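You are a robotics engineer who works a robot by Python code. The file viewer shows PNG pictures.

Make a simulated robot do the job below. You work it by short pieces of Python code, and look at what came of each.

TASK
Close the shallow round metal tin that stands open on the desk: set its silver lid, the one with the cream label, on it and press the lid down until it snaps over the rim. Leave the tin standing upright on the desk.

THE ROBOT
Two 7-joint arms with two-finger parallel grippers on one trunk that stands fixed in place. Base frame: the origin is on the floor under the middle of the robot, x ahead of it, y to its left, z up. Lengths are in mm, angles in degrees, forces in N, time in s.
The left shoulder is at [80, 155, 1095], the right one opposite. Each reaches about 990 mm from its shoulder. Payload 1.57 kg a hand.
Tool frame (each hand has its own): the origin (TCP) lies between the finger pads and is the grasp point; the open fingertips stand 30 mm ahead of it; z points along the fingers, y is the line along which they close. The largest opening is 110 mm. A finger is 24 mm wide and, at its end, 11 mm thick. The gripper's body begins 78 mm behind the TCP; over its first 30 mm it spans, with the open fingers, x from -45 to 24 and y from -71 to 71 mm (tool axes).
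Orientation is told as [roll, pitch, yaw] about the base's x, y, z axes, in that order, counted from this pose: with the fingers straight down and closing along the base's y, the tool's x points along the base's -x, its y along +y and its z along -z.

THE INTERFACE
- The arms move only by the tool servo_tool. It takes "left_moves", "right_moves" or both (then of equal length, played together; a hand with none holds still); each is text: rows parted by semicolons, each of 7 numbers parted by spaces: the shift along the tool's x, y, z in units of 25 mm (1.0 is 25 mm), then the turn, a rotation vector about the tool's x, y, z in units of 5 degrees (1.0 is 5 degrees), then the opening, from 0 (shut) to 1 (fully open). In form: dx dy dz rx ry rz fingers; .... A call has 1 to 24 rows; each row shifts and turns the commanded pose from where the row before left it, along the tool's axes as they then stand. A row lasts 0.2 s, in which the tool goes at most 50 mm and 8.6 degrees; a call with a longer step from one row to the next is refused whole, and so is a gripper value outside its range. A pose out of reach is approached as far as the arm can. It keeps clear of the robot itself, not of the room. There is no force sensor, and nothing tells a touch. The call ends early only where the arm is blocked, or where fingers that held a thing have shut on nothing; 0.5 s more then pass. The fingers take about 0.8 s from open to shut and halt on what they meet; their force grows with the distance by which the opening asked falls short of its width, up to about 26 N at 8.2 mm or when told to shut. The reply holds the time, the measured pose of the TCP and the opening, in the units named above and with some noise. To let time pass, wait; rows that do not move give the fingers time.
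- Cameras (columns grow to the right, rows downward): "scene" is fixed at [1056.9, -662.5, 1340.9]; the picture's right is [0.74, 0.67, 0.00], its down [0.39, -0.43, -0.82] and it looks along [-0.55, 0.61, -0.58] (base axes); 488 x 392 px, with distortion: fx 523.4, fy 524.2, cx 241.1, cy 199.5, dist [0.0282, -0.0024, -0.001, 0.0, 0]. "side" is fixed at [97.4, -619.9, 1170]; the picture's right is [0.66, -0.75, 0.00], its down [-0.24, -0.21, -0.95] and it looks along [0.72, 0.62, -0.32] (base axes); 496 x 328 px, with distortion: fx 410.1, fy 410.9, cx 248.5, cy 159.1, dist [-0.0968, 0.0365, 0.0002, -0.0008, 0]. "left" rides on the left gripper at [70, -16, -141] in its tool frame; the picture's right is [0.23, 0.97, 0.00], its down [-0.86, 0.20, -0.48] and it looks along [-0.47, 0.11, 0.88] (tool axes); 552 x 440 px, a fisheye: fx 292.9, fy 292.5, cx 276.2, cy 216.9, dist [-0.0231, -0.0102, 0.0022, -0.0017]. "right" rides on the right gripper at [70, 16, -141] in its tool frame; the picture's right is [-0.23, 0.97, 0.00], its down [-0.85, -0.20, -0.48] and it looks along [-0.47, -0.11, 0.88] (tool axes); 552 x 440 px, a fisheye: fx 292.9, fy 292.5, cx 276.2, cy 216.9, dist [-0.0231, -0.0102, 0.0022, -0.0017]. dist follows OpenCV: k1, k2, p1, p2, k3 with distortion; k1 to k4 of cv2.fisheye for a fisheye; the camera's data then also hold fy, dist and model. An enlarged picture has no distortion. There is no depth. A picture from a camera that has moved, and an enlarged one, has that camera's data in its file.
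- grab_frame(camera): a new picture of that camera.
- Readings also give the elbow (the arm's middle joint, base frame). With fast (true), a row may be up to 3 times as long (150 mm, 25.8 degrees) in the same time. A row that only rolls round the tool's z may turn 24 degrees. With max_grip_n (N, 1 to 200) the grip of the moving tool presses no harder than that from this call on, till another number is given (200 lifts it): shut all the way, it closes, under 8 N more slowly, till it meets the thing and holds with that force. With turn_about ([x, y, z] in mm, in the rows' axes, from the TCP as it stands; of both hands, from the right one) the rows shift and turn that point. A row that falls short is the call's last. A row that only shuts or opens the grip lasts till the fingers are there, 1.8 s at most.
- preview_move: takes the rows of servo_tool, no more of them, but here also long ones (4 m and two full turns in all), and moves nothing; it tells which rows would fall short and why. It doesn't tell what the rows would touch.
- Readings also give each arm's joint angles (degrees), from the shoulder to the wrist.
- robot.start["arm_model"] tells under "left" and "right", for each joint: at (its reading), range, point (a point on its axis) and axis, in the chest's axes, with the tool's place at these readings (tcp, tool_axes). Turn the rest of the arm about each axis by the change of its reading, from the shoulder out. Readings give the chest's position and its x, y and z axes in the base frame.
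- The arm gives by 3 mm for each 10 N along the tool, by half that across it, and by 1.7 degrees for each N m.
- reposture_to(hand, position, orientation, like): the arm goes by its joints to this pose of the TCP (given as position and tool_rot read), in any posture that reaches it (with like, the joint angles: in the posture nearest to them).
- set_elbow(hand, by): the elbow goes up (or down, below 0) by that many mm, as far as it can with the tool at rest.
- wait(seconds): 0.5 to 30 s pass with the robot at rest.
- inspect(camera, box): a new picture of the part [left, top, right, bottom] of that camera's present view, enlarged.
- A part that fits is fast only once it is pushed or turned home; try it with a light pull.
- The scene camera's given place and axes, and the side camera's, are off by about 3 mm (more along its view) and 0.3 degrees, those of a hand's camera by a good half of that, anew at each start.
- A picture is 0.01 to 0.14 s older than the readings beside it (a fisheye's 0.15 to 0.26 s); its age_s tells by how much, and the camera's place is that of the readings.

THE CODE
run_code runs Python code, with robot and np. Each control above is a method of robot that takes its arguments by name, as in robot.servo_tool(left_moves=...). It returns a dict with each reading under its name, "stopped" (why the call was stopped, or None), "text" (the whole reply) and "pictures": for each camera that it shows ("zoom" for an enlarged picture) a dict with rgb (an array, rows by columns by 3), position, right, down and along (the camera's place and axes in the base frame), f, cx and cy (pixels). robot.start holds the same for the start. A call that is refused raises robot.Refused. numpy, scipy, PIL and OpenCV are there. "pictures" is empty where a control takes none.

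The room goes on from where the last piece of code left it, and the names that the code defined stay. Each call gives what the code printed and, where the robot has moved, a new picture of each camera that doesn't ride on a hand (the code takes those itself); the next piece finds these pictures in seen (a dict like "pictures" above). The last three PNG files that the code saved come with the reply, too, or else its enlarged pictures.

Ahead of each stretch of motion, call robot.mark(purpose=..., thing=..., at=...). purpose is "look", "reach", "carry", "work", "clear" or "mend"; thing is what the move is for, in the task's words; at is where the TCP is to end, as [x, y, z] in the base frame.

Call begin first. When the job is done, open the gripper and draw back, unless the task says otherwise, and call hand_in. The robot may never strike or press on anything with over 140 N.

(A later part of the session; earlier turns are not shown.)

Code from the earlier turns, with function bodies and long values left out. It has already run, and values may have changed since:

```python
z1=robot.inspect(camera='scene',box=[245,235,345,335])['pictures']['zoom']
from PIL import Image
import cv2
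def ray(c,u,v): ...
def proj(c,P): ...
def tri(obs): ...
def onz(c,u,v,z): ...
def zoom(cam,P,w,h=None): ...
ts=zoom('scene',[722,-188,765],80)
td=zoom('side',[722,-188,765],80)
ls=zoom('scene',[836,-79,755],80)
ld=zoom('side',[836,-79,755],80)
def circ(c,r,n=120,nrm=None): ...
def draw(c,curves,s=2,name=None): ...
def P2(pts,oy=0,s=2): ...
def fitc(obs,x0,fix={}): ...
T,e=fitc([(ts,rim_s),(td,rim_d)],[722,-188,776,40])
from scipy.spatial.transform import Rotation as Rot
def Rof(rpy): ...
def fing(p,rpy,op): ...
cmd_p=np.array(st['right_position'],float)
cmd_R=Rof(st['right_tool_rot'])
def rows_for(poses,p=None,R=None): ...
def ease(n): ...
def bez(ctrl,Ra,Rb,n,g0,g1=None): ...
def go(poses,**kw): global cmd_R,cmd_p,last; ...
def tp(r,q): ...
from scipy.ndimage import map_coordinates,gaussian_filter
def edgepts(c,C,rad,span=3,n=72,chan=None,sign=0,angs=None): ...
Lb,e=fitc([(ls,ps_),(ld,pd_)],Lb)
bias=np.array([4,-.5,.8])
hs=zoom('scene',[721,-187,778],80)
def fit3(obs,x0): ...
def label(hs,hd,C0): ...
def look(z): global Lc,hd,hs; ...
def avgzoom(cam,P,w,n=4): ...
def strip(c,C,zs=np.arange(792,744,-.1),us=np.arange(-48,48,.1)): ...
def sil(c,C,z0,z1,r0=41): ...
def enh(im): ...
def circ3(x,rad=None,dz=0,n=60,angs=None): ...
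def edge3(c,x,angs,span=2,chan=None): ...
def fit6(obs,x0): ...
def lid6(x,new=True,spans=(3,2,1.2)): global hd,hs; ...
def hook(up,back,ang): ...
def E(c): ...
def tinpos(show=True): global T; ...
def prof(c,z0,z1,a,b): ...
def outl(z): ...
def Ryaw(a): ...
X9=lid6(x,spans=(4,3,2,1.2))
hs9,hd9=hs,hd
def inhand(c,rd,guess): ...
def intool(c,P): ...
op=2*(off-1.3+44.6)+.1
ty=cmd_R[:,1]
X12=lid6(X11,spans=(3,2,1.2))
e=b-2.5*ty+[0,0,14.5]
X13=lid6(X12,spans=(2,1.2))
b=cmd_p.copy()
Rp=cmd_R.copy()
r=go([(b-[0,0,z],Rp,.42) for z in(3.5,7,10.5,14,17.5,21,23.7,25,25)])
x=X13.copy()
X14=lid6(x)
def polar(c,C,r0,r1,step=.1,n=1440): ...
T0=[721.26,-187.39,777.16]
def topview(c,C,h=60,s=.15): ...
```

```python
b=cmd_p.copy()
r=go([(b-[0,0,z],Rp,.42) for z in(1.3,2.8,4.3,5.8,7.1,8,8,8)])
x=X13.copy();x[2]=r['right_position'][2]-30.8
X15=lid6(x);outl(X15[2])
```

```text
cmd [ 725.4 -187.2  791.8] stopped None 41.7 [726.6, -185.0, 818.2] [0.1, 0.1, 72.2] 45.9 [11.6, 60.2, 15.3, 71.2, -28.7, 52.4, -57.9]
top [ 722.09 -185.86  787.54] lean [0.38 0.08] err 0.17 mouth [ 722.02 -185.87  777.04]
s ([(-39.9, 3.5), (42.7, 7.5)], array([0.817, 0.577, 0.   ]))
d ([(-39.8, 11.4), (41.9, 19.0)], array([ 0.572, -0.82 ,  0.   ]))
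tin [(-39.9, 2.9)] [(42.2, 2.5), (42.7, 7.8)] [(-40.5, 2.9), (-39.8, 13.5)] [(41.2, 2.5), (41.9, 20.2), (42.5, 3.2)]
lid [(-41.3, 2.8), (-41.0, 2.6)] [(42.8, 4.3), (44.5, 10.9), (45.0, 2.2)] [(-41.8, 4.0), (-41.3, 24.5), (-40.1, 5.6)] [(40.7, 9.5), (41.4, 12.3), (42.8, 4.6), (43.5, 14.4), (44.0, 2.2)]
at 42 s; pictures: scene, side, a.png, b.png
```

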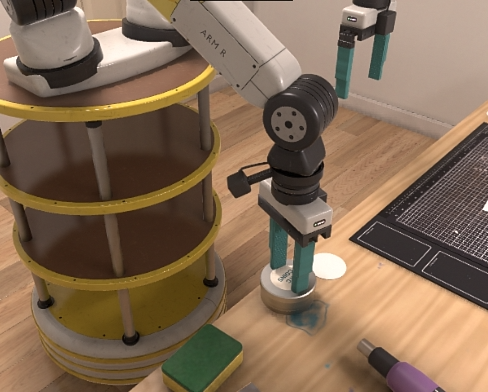

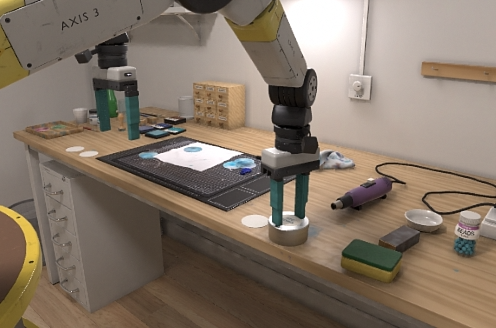

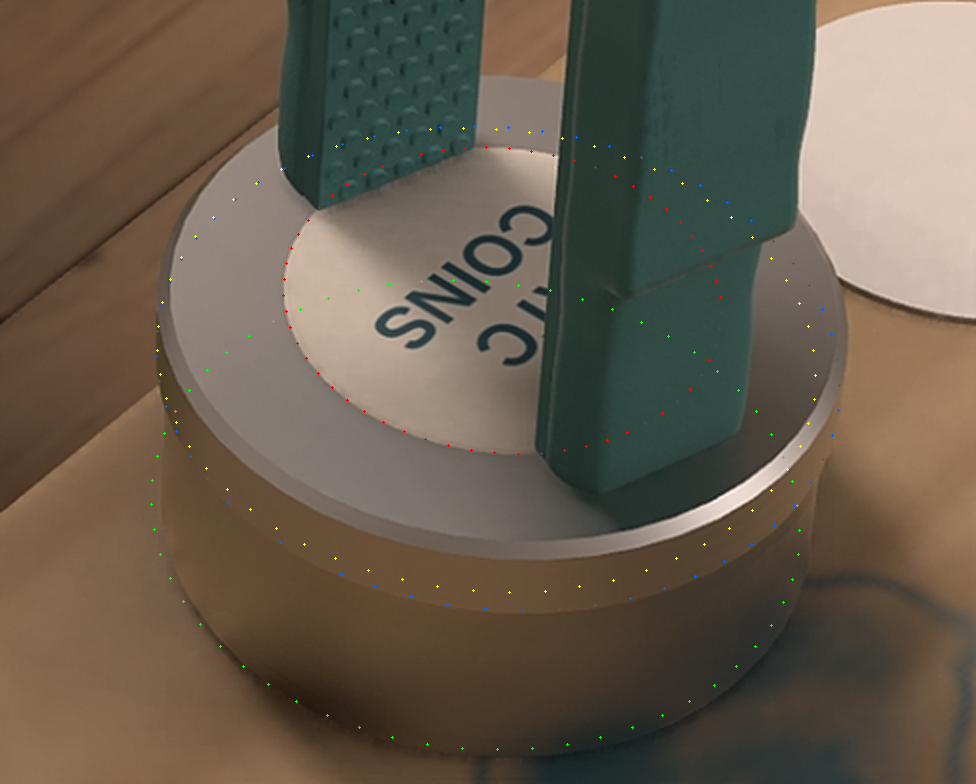

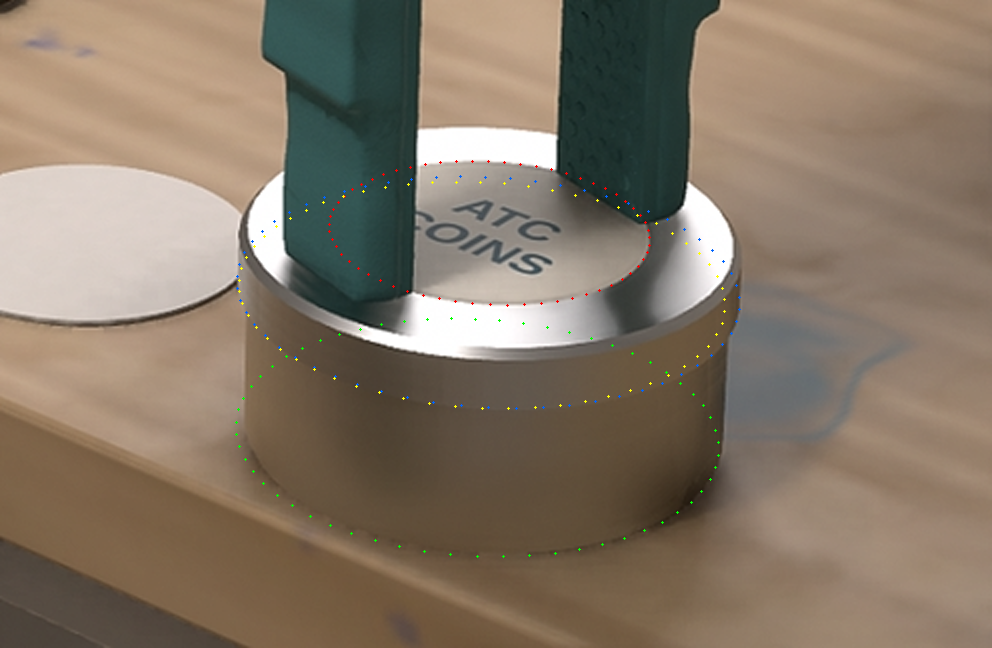

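```python
from scipy.ndimage import gaussian_filter1d as g1
def radial(c,C,r0,r1,mode):
    im=polar(c,C,r0,r1,.02).astype(float).mean(2);rr=np.arange(r1,r0,-.02)
    if mode=='ridge': w=np.clip(im-np.percentile(im,70,axis=0),0,None)**2
    else:
        g=np.abs(np.gradient(g1(im,3,axis=0),axis=0));w=np.clip(g-.5*g.max(0),0,None)**2
    return (w*rr[:,None]).sum(0)/(w.sum(0)+1e-9)
def spec(rad,name):
    d=rad-g1(rad,40,mode='wrap');d=np.clip(d,-.15,.15);F=np.fft.rfft(d)/len(d)*2
    k=np.argsort(-np.abs(F[:130]))[:5];print(name,[(int(i),round(float(abs(F[i])),3),round(float(-np.degrees(np.angle(F[i]))/i),2)) for i in k])
spec(radial(ts,T0,39.8,41.6,'ridge'),'tin ts');spec(radial(z1,T0,39.8,41.6,'ridge'),'tin z1');spec(radial(ts,T0,39.5,40.8,'edge'),'tin ts inner');spec(radial(td,T0,39,41,'edge'),'tin td')
spec(radial(ls,Lb[:3],26,28,'edge'),'label');spec(radial(ld,Lb[:3],39.5,42,'edge'),'lid top');spec(radial(hs9,X9[:3],26,28,'edge'),'label9')
def unwrap(c,C,a0,a1,z0=750,z1=777):
    a=np.radians(np.arange(a0,a1,.125));z=np.arange(z1,z0,-.1)
    P=np.array([C[0],C[1],0])+41.05*np.stack([np.cos(a),np.sin(a),0*a],1)[None]+z[:,None,None]*np.array([0,0,1.])
    X=P-c['position'];u=c['f']*(X@c['right'])/(X@c['along'])+c['cx'];w=c['f']*(X@c['down'])/(X@c['along'])+c['cy']
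    im=np.log(cv2.remap(c['rgb'].astype('f4'),u.astype('f4'),w.astype('f4'),cv2.INTER_CUBIC).mean(2).clip(1))
    return np.clip(128+2000*(gaussian_filter(im,2.5)-gaussian_filter(im,14)),0,255).astype(np.uint8)
as_=avgzoom('scene',[721,-187,765],80,6);ad_=avgzoom('side',[721,-187,765],60,6)
Tn=[721.9,-186.0]
Image.fromarray(np.vstack([unwrap(ts,T0,-135,25),unwrap(as_,Tn,-135,25)])).save('a.png')
Image.fromarray(np.vstack([unwrap(td,T0,-225,-65),unwrap(ad_,Tn,-225,-65)])).save('b.png')
w1=robot.inspect(camera='side',box=[330,150,496,290])['pictures']['zoom'];w2=robot.inspect(camera='side',box=[10,70,230,200])['pictures']['zoom']
Image.fromarray(np.vstack([draw(w1,[]),draw(w2,[])])).save('c.png')
```

```text
tin ts [(8, 0.053, -21.54), (3, 0.042, -7.34), (14, 0.038, -2.24), (6, 0.036, -7.73), (13, 0.028, -0.62)]
tin z1 [(8, 0.05, -18.68), (3, 0.039, -4.34), (10, 0.039, 0.28), (12, 0.034, 5.76), (5, 0.032, -32.39)]
tin ts inner [(48, 0.024, -3.39), (13, 0.024, -0.01), (14, 0.022, -4.81), (9, 0.018, 18.95), (7, 0.017, -24.61)]
tin td [(8, 0.044, 18.63), (12, 0.036, 0.92), (7, 0.025, -22.19), (5, 0.024, -15.6), (48, 0.024, -2.95)]
label [(48, 0.02, 0.02), (17, 0.005, -4.48), (9, 0.005, -8.49), (15, 0.005, 9.81), (81, 0.005, 1.29)]
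lid top [(48, 0.029, -0.14), (9, 0.025, -18.92), (20, 0.02, -4.5), (12, 0.02, 4.3), (23, 0.019, -4.66)]
label9 [(48, 0.022, -0.1), (96, 0.007, -0.33), (19, 0.007, -0.59), (50, 0.007, -0.46), (46, 0.006, -3.68)]
at 42 s; pictures: a.png, b.png, c.png
```

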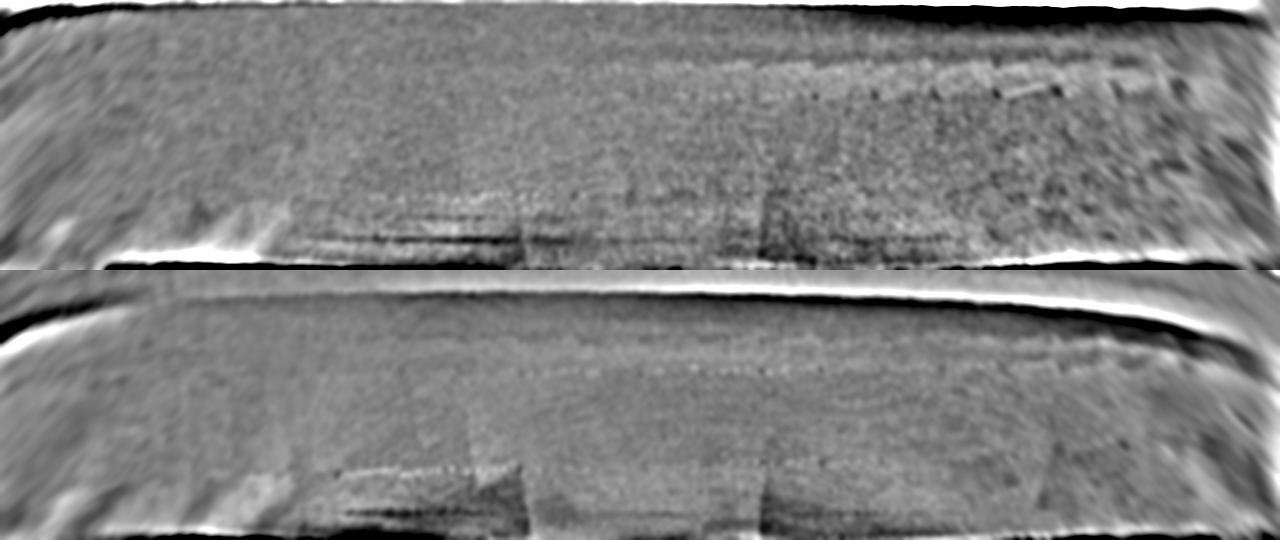

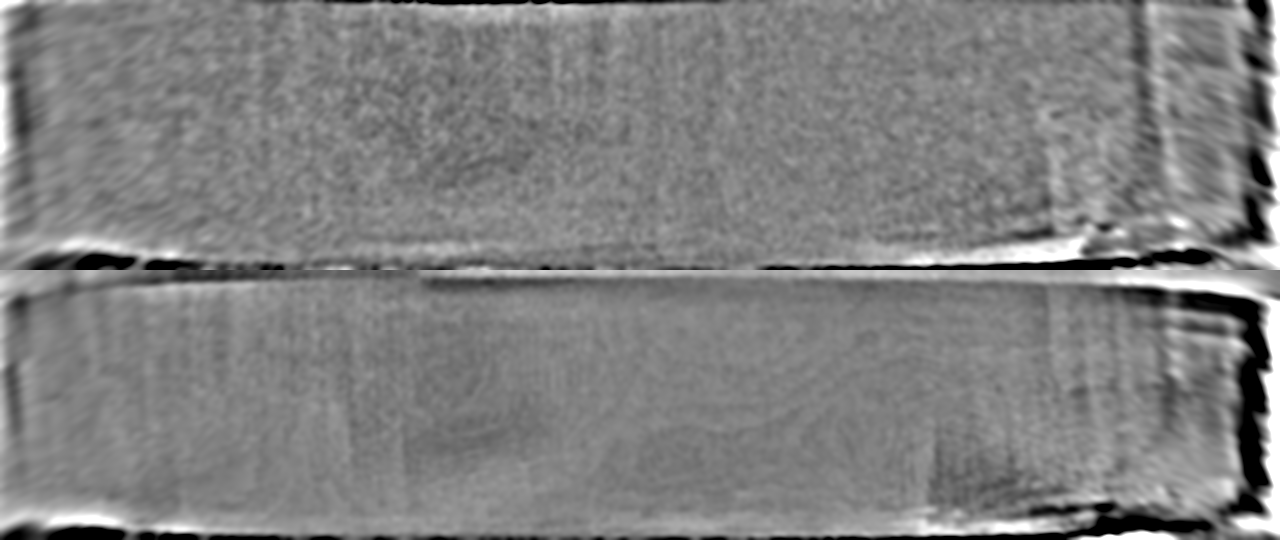

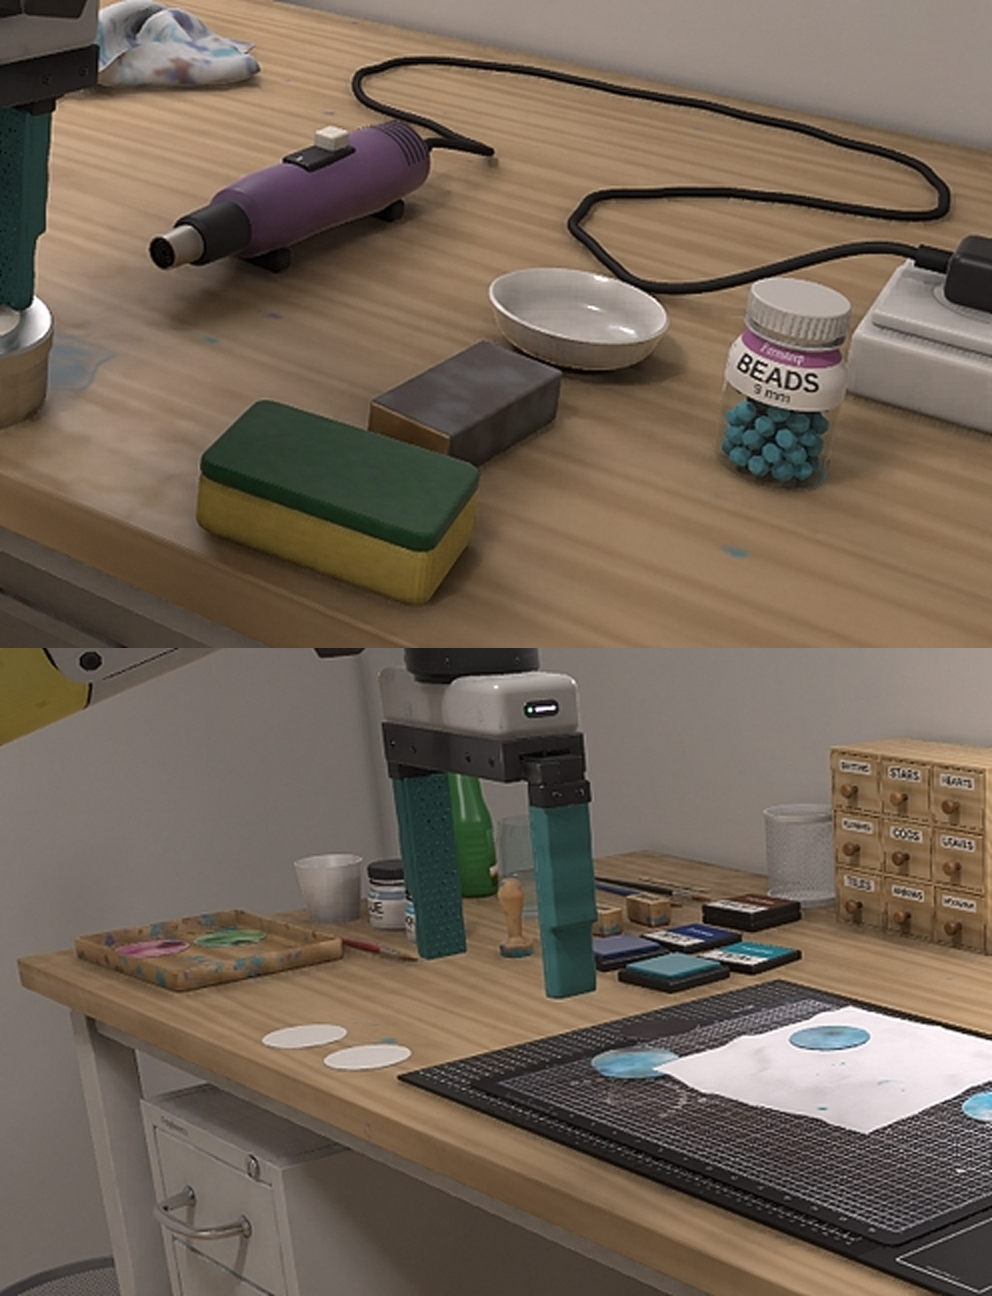

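```python
robot.mark(purpose='mend',thing='silver lid, to lift it clear and set it on afresh',at=[725.5,-186.3,809.0])
b=cmd_p.copy();c=np.array([727.0,-187.2,0])
ps=[(b+[.5,0,4],Rp,.42),(b+[1.1,0,12],Rp,.42),(c+[0,0,812],Rp,.42),(c+[0,0,820],Rp,.42),(c+[0,0,823.5],Rp,.42),(c+[0,0,823.5],Rp,.92)]
ps+=[(c+[0,0,z],Rp,.92) for z in(820,813,808,806.8)]+[(c+[0,0,806.8],Rp,.6)]
r=go(ps)
x=X13.copy();x[0]=721.3
T[:2]=[721.3,-185.9]
X16=lid6(x);outl(X16[2])
hz=zoom('right',[726,-186,788],260)
xh=inhand(hz,r,X16[:3]+bias);print(intool(hz,xh[:3]),hz['position'])
spec(radial(hz,xh[:3],26,28,'edge'),'label hand');spec(radial(hs,X16[:3],26,28,'edge'),'label')
```

```text
cmd [ 727.  -187.2  806.8] stopped None 46.1 [727.0, -185.6, 808.5] [-0.1, -0.1, 72.1] 87.6 [11.6, 60.2, 14.9, 72.4, -28.8, 50.9, -57.5]
top [ 721.27 -186.16  788.16] lean [0.34 0.04] err 0.11 mouth [ 721.21 -186.17  777.66]
s ([(-40.1, 2.3), (42.8, 0.3)], array([0.818, 0.576, 0.   ]))
d ([(-39.6, 5.9), (42.2, 16.2)], array([ 0.571, -0.821,  0.   ]))
tin [(-40.1, 1.7)] [] [(-42.5, 1.6), (-39.6, 2.9)] [(41.5, 2.5), (42.2, 17.9), (42.8, 2.1)]
lid [(-43.0, 2.9), (-42.6, 3.2), (-41.3, 15.4)] [] [] [(40.8, 4.9), (41.4, 2.9), (42.1, 4.2), (42.7, 14.9), (43.3, 2.6)]
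cam in tool [  69.62   16.28 -141.05] label in tool [-0.2   0.33 19.13] 0.13
[ 0.39033962  0.2858629  19.2864585 ] [ 689.8 -247.   949.4]
label hand [(9, 0.019, -11.7), (48, 0.019, 0.69), (10, 0.018, -8.74), (11, 0.017, -6.19), (15, 0.016, 5.19)]
label [(15, 0.021, 9.5), (10, 0.02, 13.65), (47, 0.017, 2.32), (14, 0.017, 8.2), (11, 0.016, 15.64)]
at 46 s; pictures: scene, side, a.png, b.png
```

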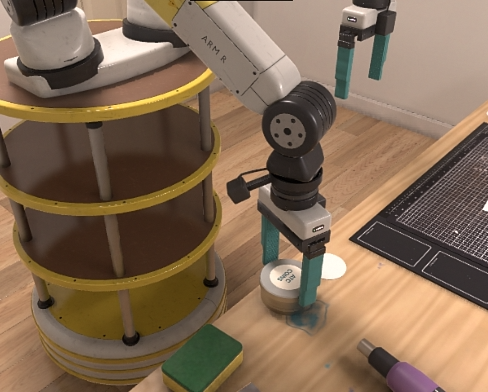

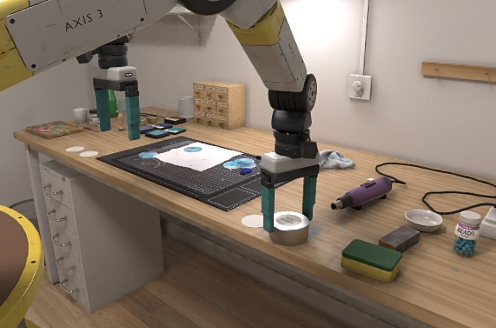

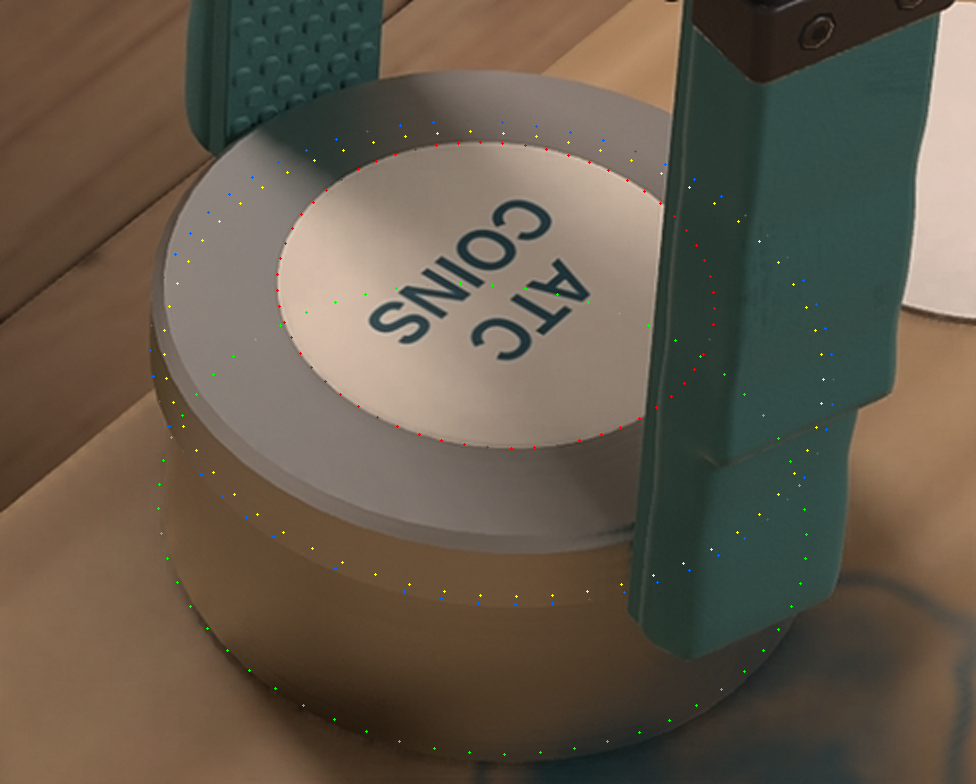

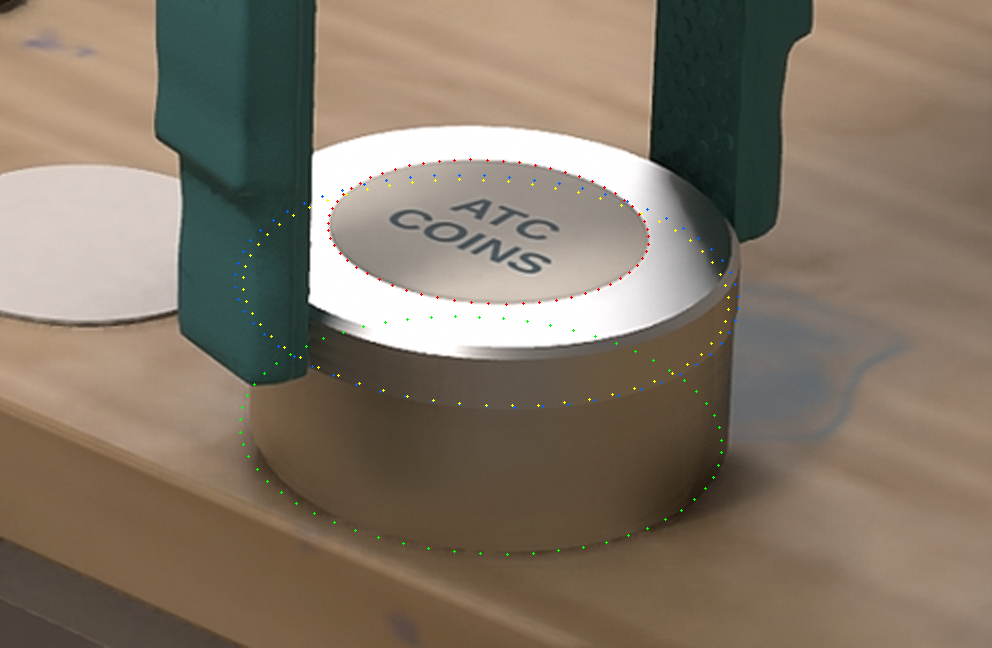

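```python
T[:2]=[722.98,-186.3]
def Rz(a): return Rot.from_euler('z',a,degrees=True).as_matrix()
Rb=cmd_R.copy();arm=Rb@np.array([.4,0,19.3+10.5]);piv0=cmd_p+arm;M0=np.array([721.21,-186.17,777.66])
w_=np.array([np.cos(np.radians(152)),np.sin(np.radians(152)),0])   # side of the low edge
def lidpose(M,tilt,yaw):
    Q=Rot.from_rotvec(np.cross([0,0,1],w_)*tilt,degrees=True).as_matrix()@Rz(yaw)
    return (piv0+np.array(M)-M0-Q@arm,Q@Rb,.6)
ps=[lidpose(M0+[0,0,32*s],5*s,-10.8*s) for s in ease(5)]
r=go(ps)
hs=avgzoom('scene',[723,-186,785],84,5);hd=avgzoom('side',[723,-186,785],84,5)
x=np.array([*(M0[:2]+.9*w_[:2]),820,27,*(np.tan(np.radians(5))*w_[:2])])
X17=lid6(x,new=False);outl(788)
def phase(rad,a0,a1,k=48):
    a=np.arange(1440)/4;d=np.clip(rad-g1(rad,20,mode='wrap'),-.15,.15);m=((a-a0)%360)<(a1-a0)
    F=(d[m]*np.exp(1j*k*np.radians(a[m]))).mean()*2;return round(abs(F),3),round(np.degrees(np.angle(F))/k,2)
for n,c,C,a0,a1 in(('s0',ts,T0,-135,15),('s',hs,T[:3],-135,15),('d0',td,T0,-210,-75),('d',hd,T[:3],-210,-75)):
    print(n,phase(radial(c,C,39.3,40.8,'edge'),a0,a1),phase(radial(c,C,39.8,41.6,'ridge'),a0,a1))
hz=avgzoom('right',[727,-186,785],200,4);draw(hz,[],name='c.png');
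```

```text
cmd [ 724.8 -186.   838.7] stopped None 47.6 [725.0, -185.1, 839.9] [-5.2, 0.0, 61.3] 87.6 [8.2, 54.3, 10.5, 78.9, -28.4, 45.5, -44.2]
top [ 720.63 -185.69  819.31] lean [-4.    2.52] err 0.12 mouth [ 721.36 -186.15  808.85]
s ([(-38.5, 2.8), (40.9, 6.1)], array([0.819, 0.574, 0.   ]))
d ([(-40.9, 8.9), (41.0, 18.4)], array([ 0.57 , -0.822,  0.   ]))
tin [(-41.6, 2.4)] [(39.0, 1.8), (40.4, 2.3), (40.9, 6.4)] [(-41.5, 2.4), (-40.8, 11.3)] [(40.4, 4.3), (41.0, 20.8), (41.7, 3.1)]
lid [(-41.1, 2.5), (-40.6, 6.1)] [(40.3, 7.8)] [(-40.8, 12.6), (-40.1, 2.7)] []
s0 (np.float64(0.023), np.float64(-3.44)) (np.float64(0.026), np.float64(-3.42))
s (np.float64(0.02), np.float64(-2.66)) (np.float64(0.033), np.float64(-3.04))
d0 (np.float64(0.022), np.float64(-3.46)) (np.float64(0.018), np.float64(-3.5))
d (np.float64(0.009), np.float64(-2.84)) (np.float64(0.049), np.float64(-2.27))
at 48 s; pictures: scene, side, a.png, b.png, c.png
```

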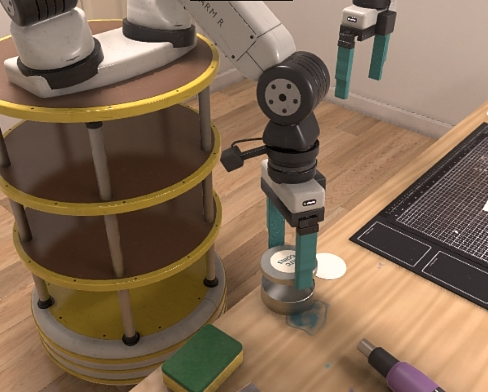

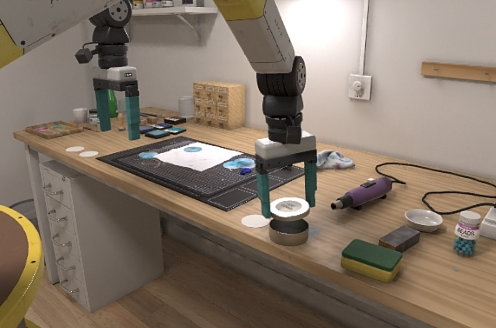

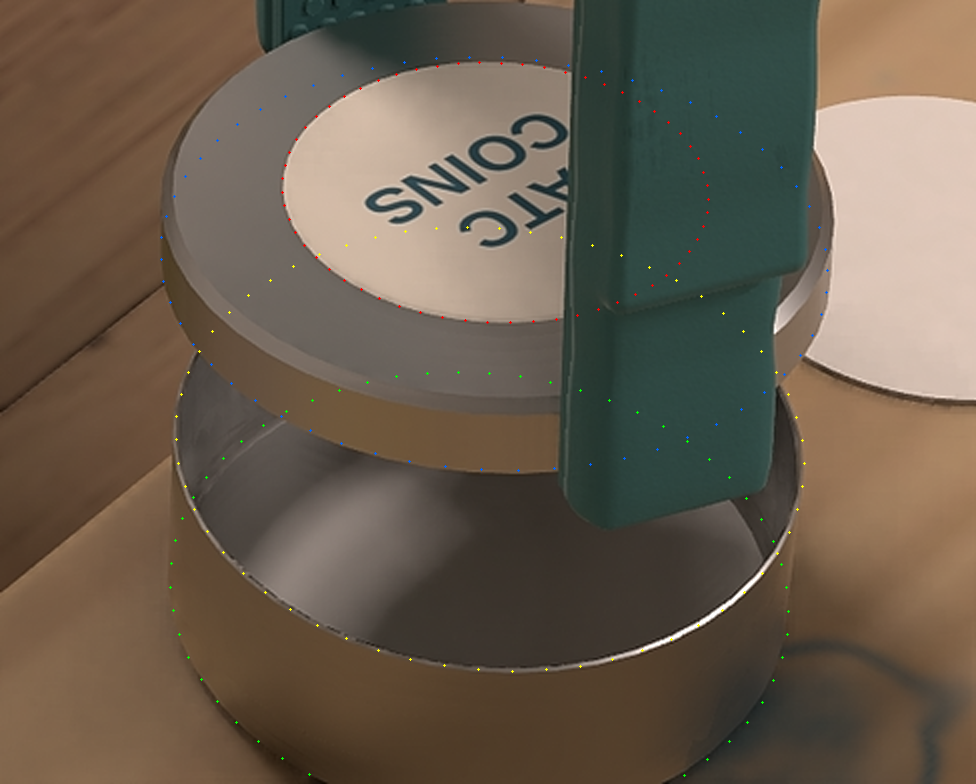

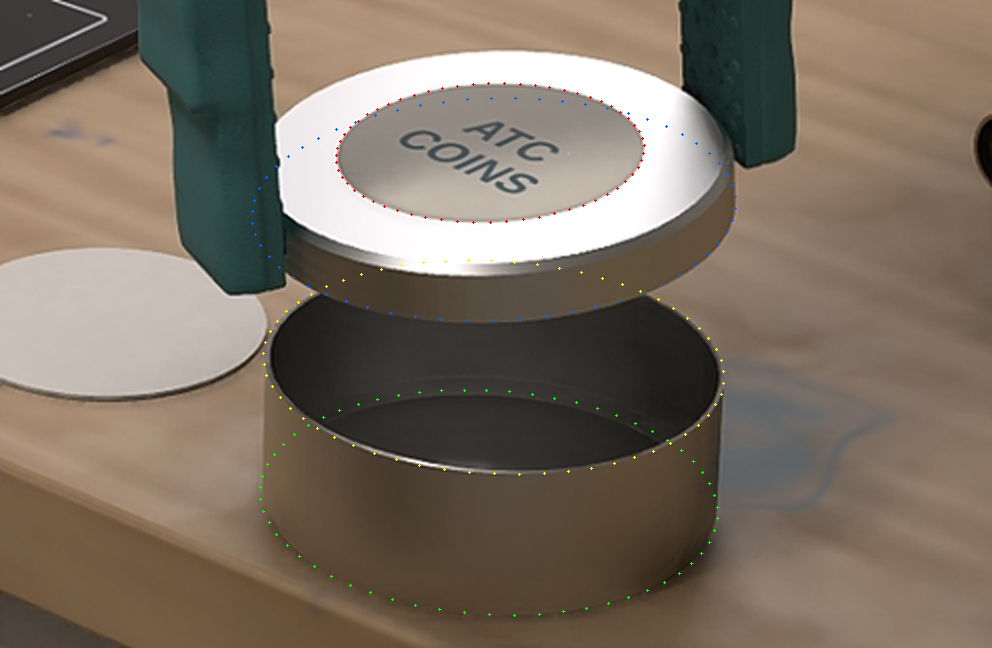

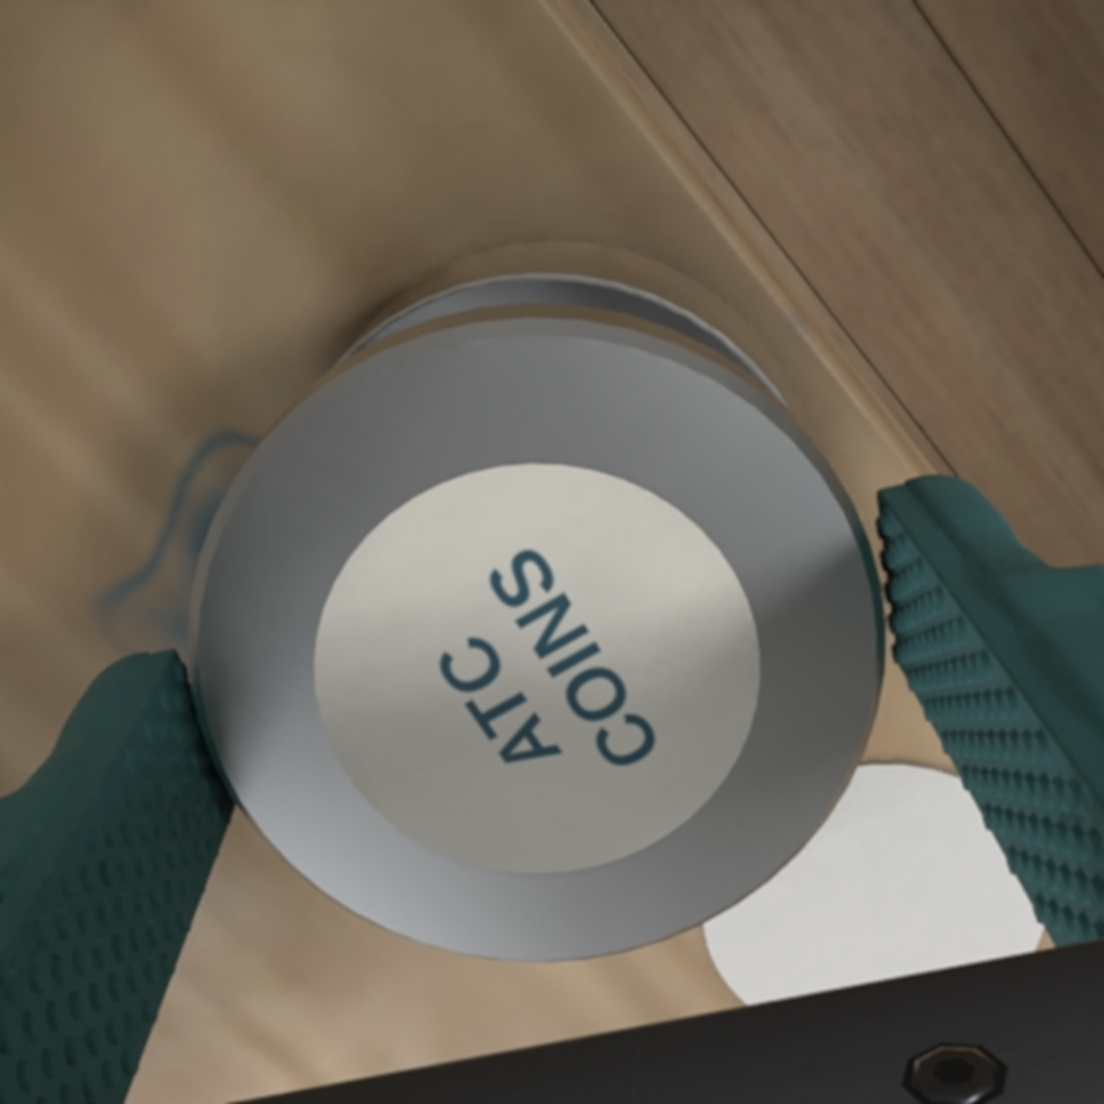

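```python
T[:2]=[722.75,-186.5]
Tc=np.array([*T[:2],0])
robot.mark(purpose='mend',thing='silver lid, set afresh on the tin',at=[726.5,-186.5,809.5])
ps=[lidpose(Tc+w_*d+[0,0,z],t,-10.8) for d,z,t in[(2.2,805,5.2),(3,795,5.6),(3.3,786,6),(3.1,781,6),(2.2,779.4,6),(.6,779.3,6),(-1,779.3,6),(-2.5,779.2,6)]]
r=go(ps)
T[:2]-=2.7*w_[:2]
x=np.array([*(T[:2]+1.2*w_[:2]),789.3,27,*(np.tan(np.radians(6))*w_[:2])])
X18=lid6(x);outl(788);print(T)
```

```text
cmd [ 728.1 -187.3  808.2] stopped None 49.5 [726.9, -186.9, 808.6] [-6.0, -0.1, 61.4] 87.6 [7.9, 57.1, 9.2, 78.8, -29.6, 41.9, -43.2]
top [ 723.22 -187.39  788.9 ] lean [-4.88  2.89] err 0.15 mouth [ 724.11 -187.92  778.45]
s ([(-41.8, 1.4), (40.2, 5.2)], array([0.82 , 0.573, 0.   ]))
d ([(-41.5, 3.1), (40.4, 16.7)], array([ 0.567, -0.824,  0.   ]))
tin [] [(38.3, 1.6), (39.7, 2.5), (40.2, 5.4)] [] [(39.8, 2.5), (40.4, 18.5), (41.0, 3.0)]
lid [(-43.8, 5.4), (-43.4, 2.0), (-42.3, 8.4)] [(40.5, 2.1), (41.1, 2.1), (41.7, 5.4)] [] [(40.2, 1.6), (41.8, 11.4)]
[ 725.1339585  -187.76757322  777.16394033   41.13408227]
at 50 s; pictures: scene, side, a.png, b.png
```

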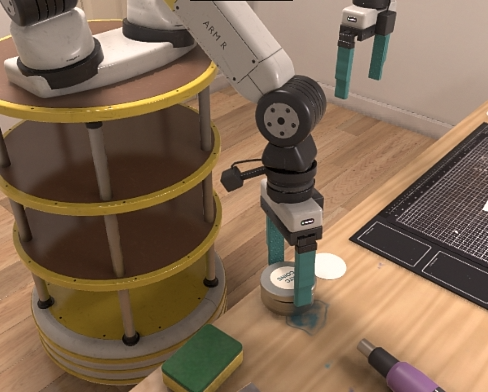

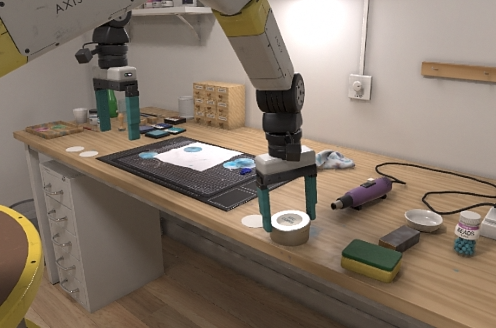

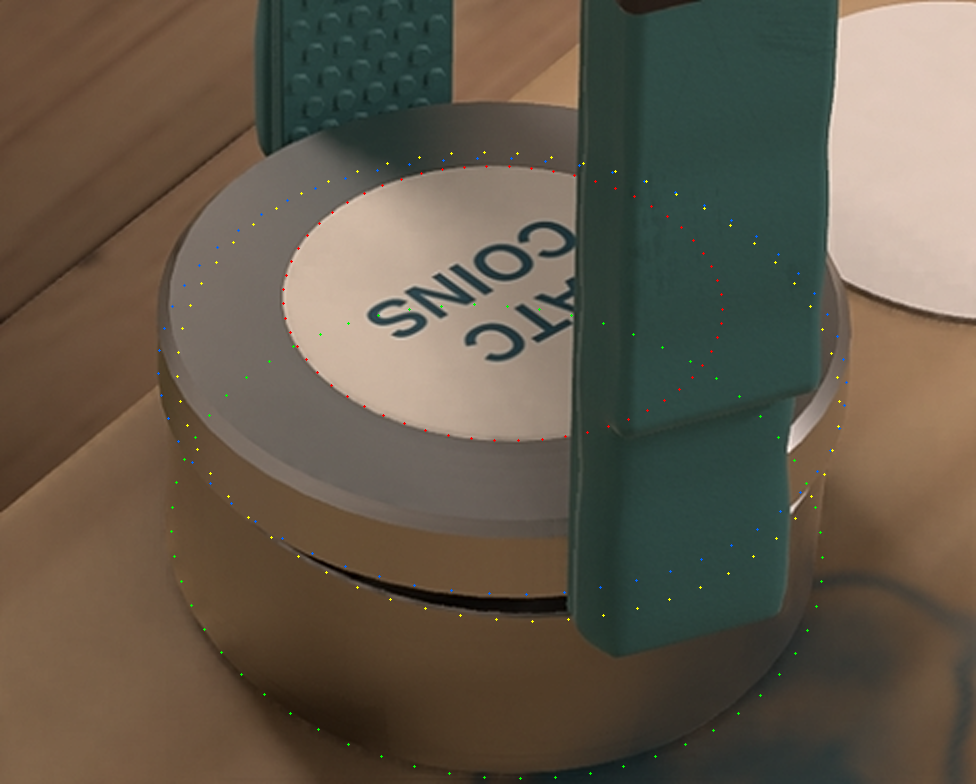

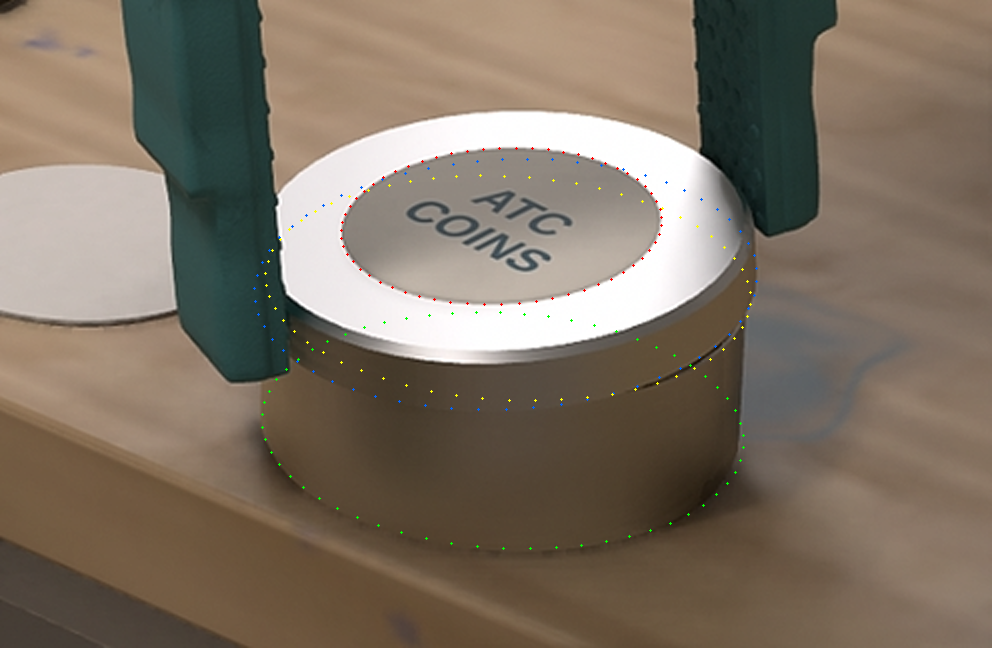

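```python
robot.mark(purpose='work',thing='level the lid and press it over the rim',at=[733.5,-190.0,803.0])
ps=[lidpose(Tc-w_*(2.5+d)+[0,0,778.1+m],t,-10.8) for m,t,d in[(.6,5.8,1.2),(-.5,5.0,2.3),(-1.7,3.9,3.3),(-2.8,2.6,4.1),(-3.8,1.3,4.6),(-4.8,0,4.8)]]
r=go(ps)
T[:2]=(Tc-w_*7)[:2]
x=np.array([*T[:2],r['right_position'][2]-20.2,27,0,0])
X19=lid6(x,spans=(4,3,2,1.2));outl(X19[2]);print(T)
```

```text
cmd [ 735.1 -191.   802.4] stopped None 51.0 [734.0, -189.9, 803.1] [-0.1, 0.1, 61.4] 87.6 [10.3, 61.5, 12.5, 69.6, -26.2, 51.5, -48.9]
top [ 728.96 -189.24  782.83] lean [0.41 0.13] err 0.12 mouth [ 728.89 -189.27  772.33]
s ([(-41.2, 2.7), (38.6, 4.9)], array([0.822, 0.57 , 0.   ]))
d ([(-41.4, 2.6), (40.5, 13.2)], array([ 0.563, -0.827,  0.   ]))
tin [(-41.2, 2.2), (-40.3, 1.5)] [(38.3, 6.5), (41.2, 8.3)] [] [(40.5, 14.0), (41.2, 1.6)]
lid [(-42.8, 2.8), (-42.3, 10.7), (-41.9, 4.9), (-40.7, 10.1)] [(41.3, 3.4), (42.0, 12.2), (42.7, 3.4), (43.1, 11.7)] [(-40.3, 2.5)] [(40.0, 6.9), (41.2, 3.8), (41.9, 12.9), (42.5, 4.3), (43.6, 1.7)]
[ 728.93063315 -189.78630094  777.16394033   41.13408227]
at 51 s; pictures: scene, side, a.png, b.png
```

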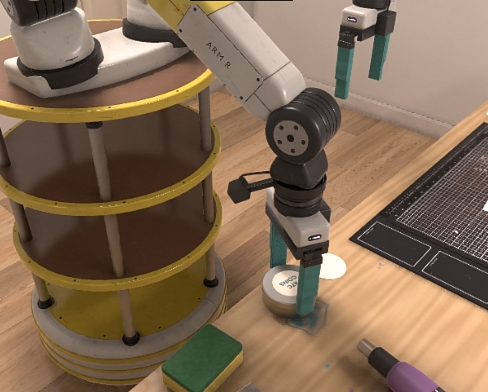

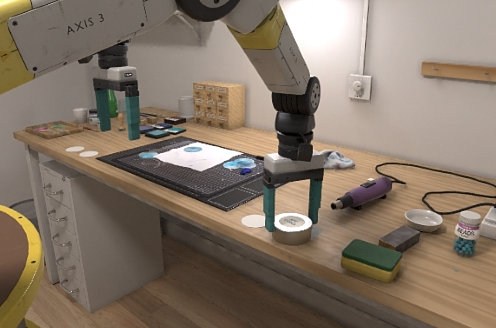

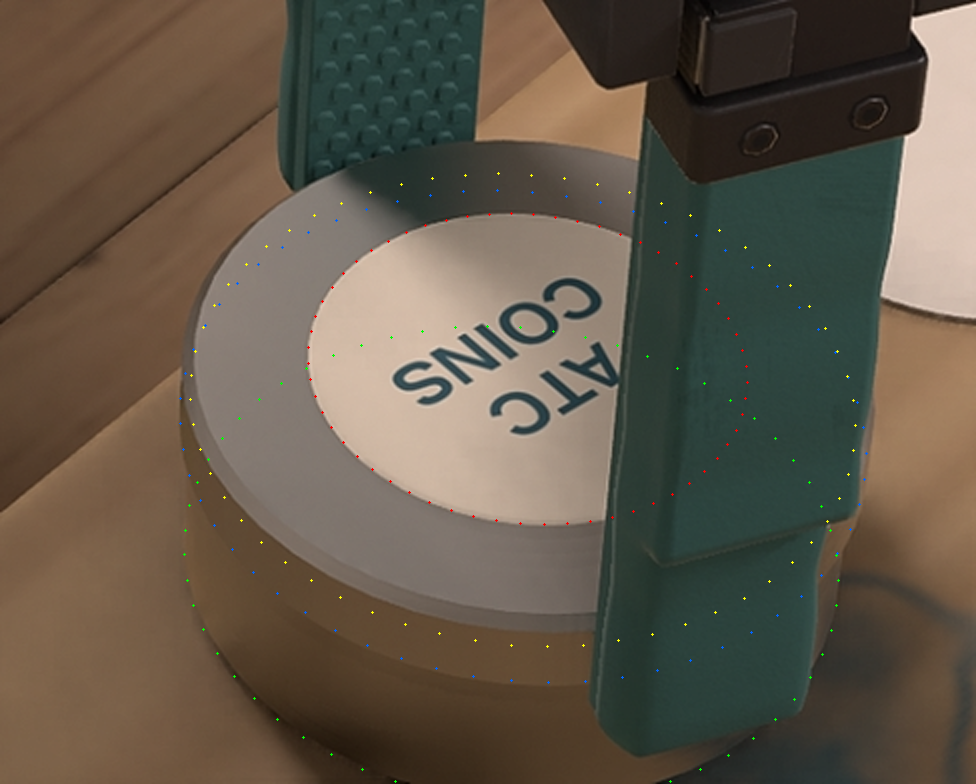

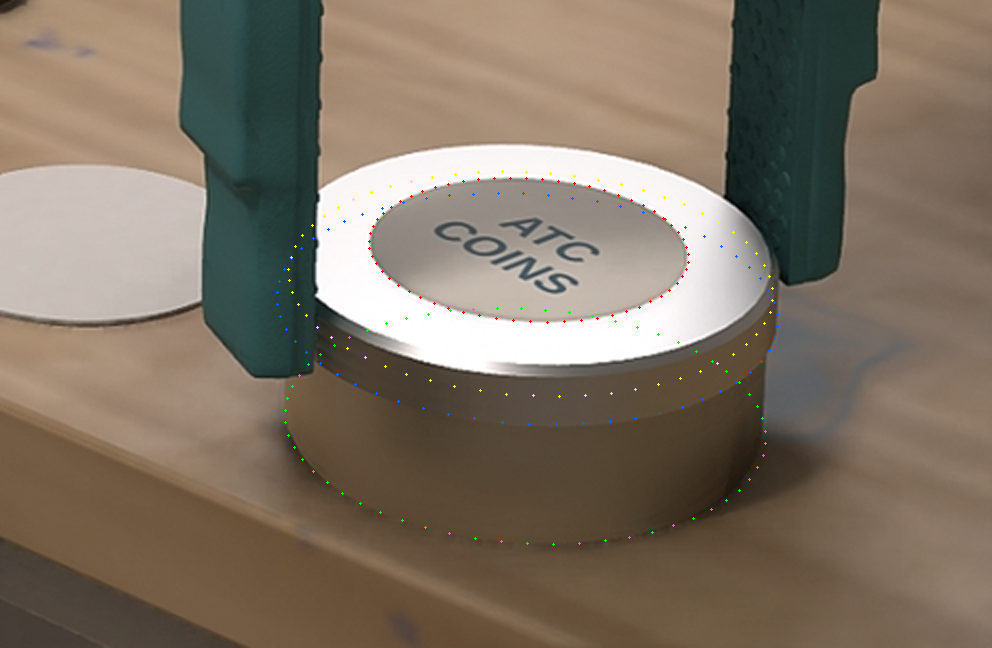

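```python
robot.mark(purpose='work',thing='press the lid home on the tin',at=[734.0,-189.9,799.5])
b=cmd_p.copy();Rq=cmd_R.copy();b19=b.copy()
r=go([(b-[0,0,z],Rq,.6) for z in(1.5,4,6.5,8.7,10.3,11,11)])
T[:2]=[728.8,-189.35]
x=X19.copy();x[2]=r['right_position'][2]-20.2
X20=lid6(x,spans=(4,3,2,1.2));outl(X20[2])
hz=zoom('right',[733,-190,781],260)
xh=inhand(hz,r,X20[:3]+bias);print(intool(hz,xh[:3]))
```

```text
cmd [ 735.1 -191.   791.4] stopped None 52.5 [734.9, -190.3, 800.8] [-0.2, 0.0, 61.3] 87.6 [10.3, 62.2, 12.4, 68.9, -26.2, 51.5, -48.9]
top [ 729.9  -189.85  780.15] lean [0.34 0.07] err 0.13 mouth [ 729.84 -189.86  769.65]
s ([(-41.5, 3.0), (43.1, 2.8)], array([0.822, 0.57 , 0.   ]))
d ([(-38.9, 1.2), (41.9, 10.8)], array([ 0.563, -0.826,  0.   ]))
tin [(-40.8, 2.5), (-40.5, 2.4), (-38.1, 2.9)] [(39.2, 4.4), (40.8, 1.8), (41.5, 1.6), (42.1, 4.5), (42.7, 2.5)] [(-38.9, 2.2)] [(41.9, 9.6)]
lid [(-42.6, 1.5), (-42.1, 10.9), (-41.6, 2.1), (-40.6, 13.9)] [(41.8, 3.4), (42.6, 10.0), (43.1, 3.9), (43.5, 13.1)] [] [(40.1, 4.9), (41.4, 7.9), (42.6, 3.9), (43.3, 10.6), (44.0, 3.7), (45.1, 1.7)]
cam in tool [  69.96   16.73 -140.56] label in tool [ 0.57  0.99 19.72] 0.08
[ 0.35734299  0.30174048 19.18884778]
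at 53 s; pictures: scene, side, a.png, b.png
```

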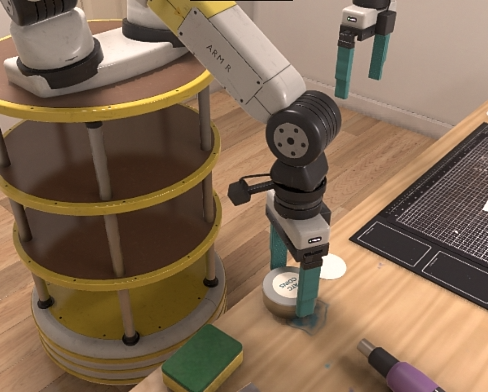

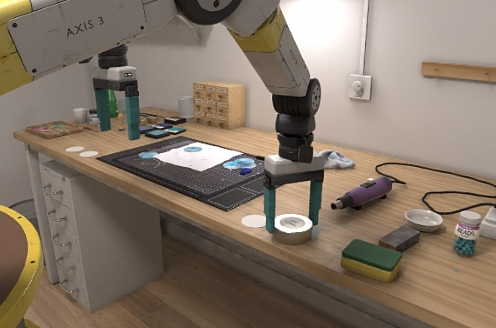

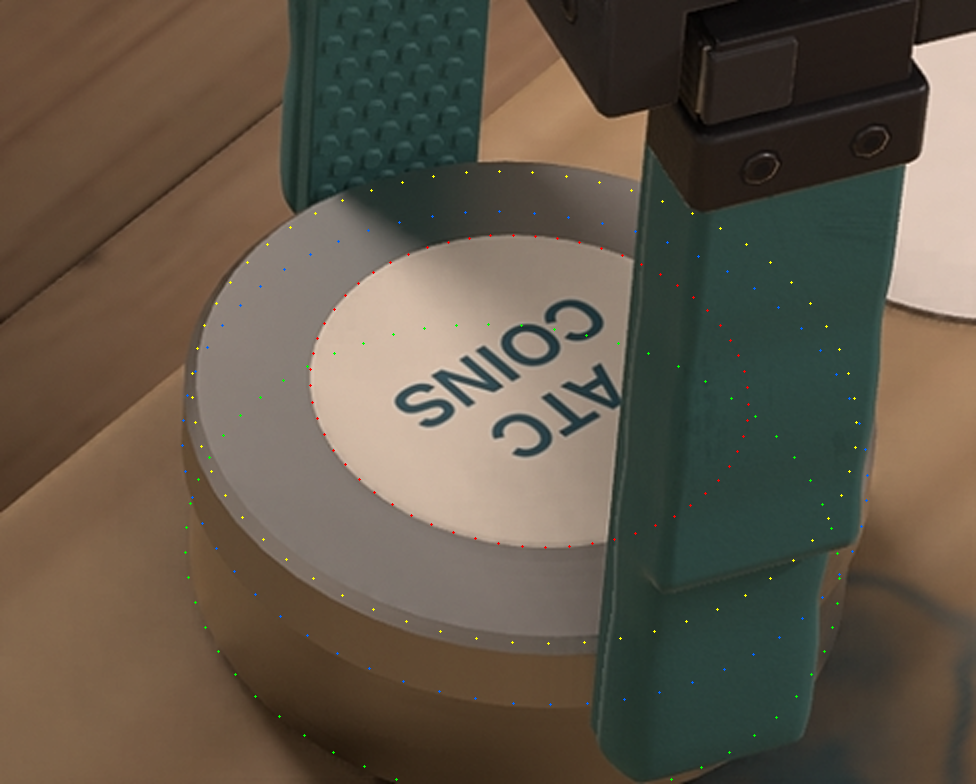

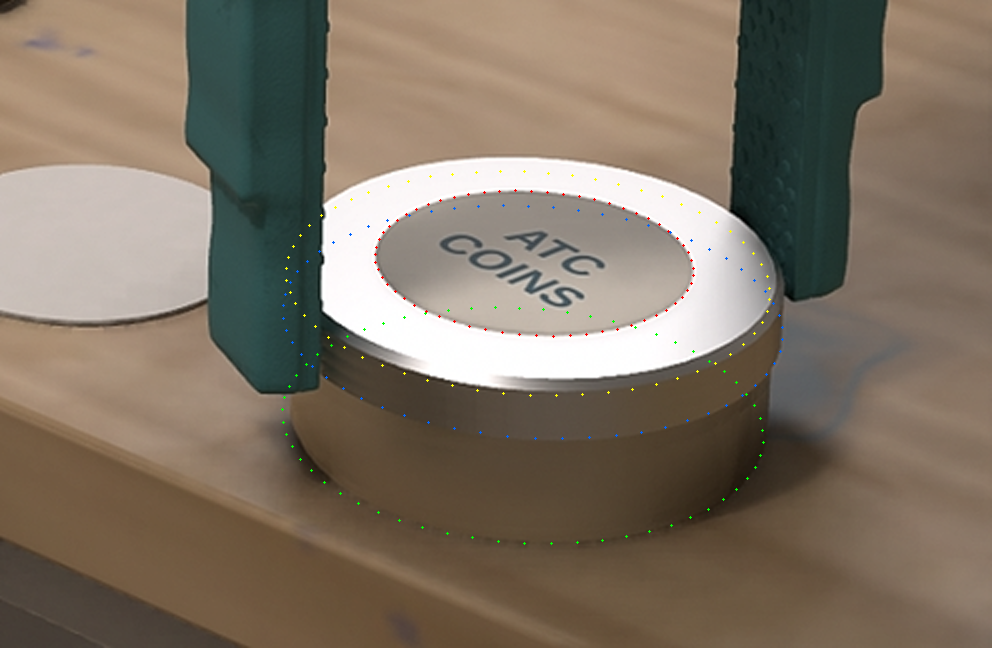

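```python
robot.mark(purpose='work',thing='light pull on the lid to check that it holds',at=[734.5,-190.2,807.0])
b=cmd_p.copy()
r=go([(b+[0,0,z],Rq,.6) for z in(2.5,6.5,10,13,14.5,14.5)])
hs=avgzoom('scene',[730,-190,768],80,2);hd=avgzoom('side',[730,-190,768],80,2)
x=X20.copy();x[2]=r['right_position'][2]-20.3
X21=lid6(x,new=False,spans=(4,3,2,1.2));T[:2]=X21[:2]
dz=X21[2]-X20[2];print(dz)
cur=[circ3(X21),circ([*T[:2],750],41.13,60),circ([*T[:2],750+dz],41.13,60)]
draw(E(hs),cur,name='a.png');draw(E(hd),cur,name='b.png');
```

```text
cmd [ 735.1 -191.   805.9] stopped None 54.0 [735.3, -188.4, 807.2] [-0.2, 0.0, 61.3] 87.6 [10.2, 61.2, 12.5, 69.7, -26.1, 51.6, -48.8]
top [ 729.14 -188.85  786.9 ] lean [0.32 0.08] err 0.13 mouth [ 729.08 -188.87  776.4 ]
s ([(-40.6, 3.2), (38.6, 6.8)], array([0.822, 0.57 , 0.   ]))
d ([(-41.0, 6.0), (40.6, 10.6)], array([ 0.563, -0.826,  0.   ]))
6.748831032599128
at 54 s; pictures: scene, side, a.png, b.png
```

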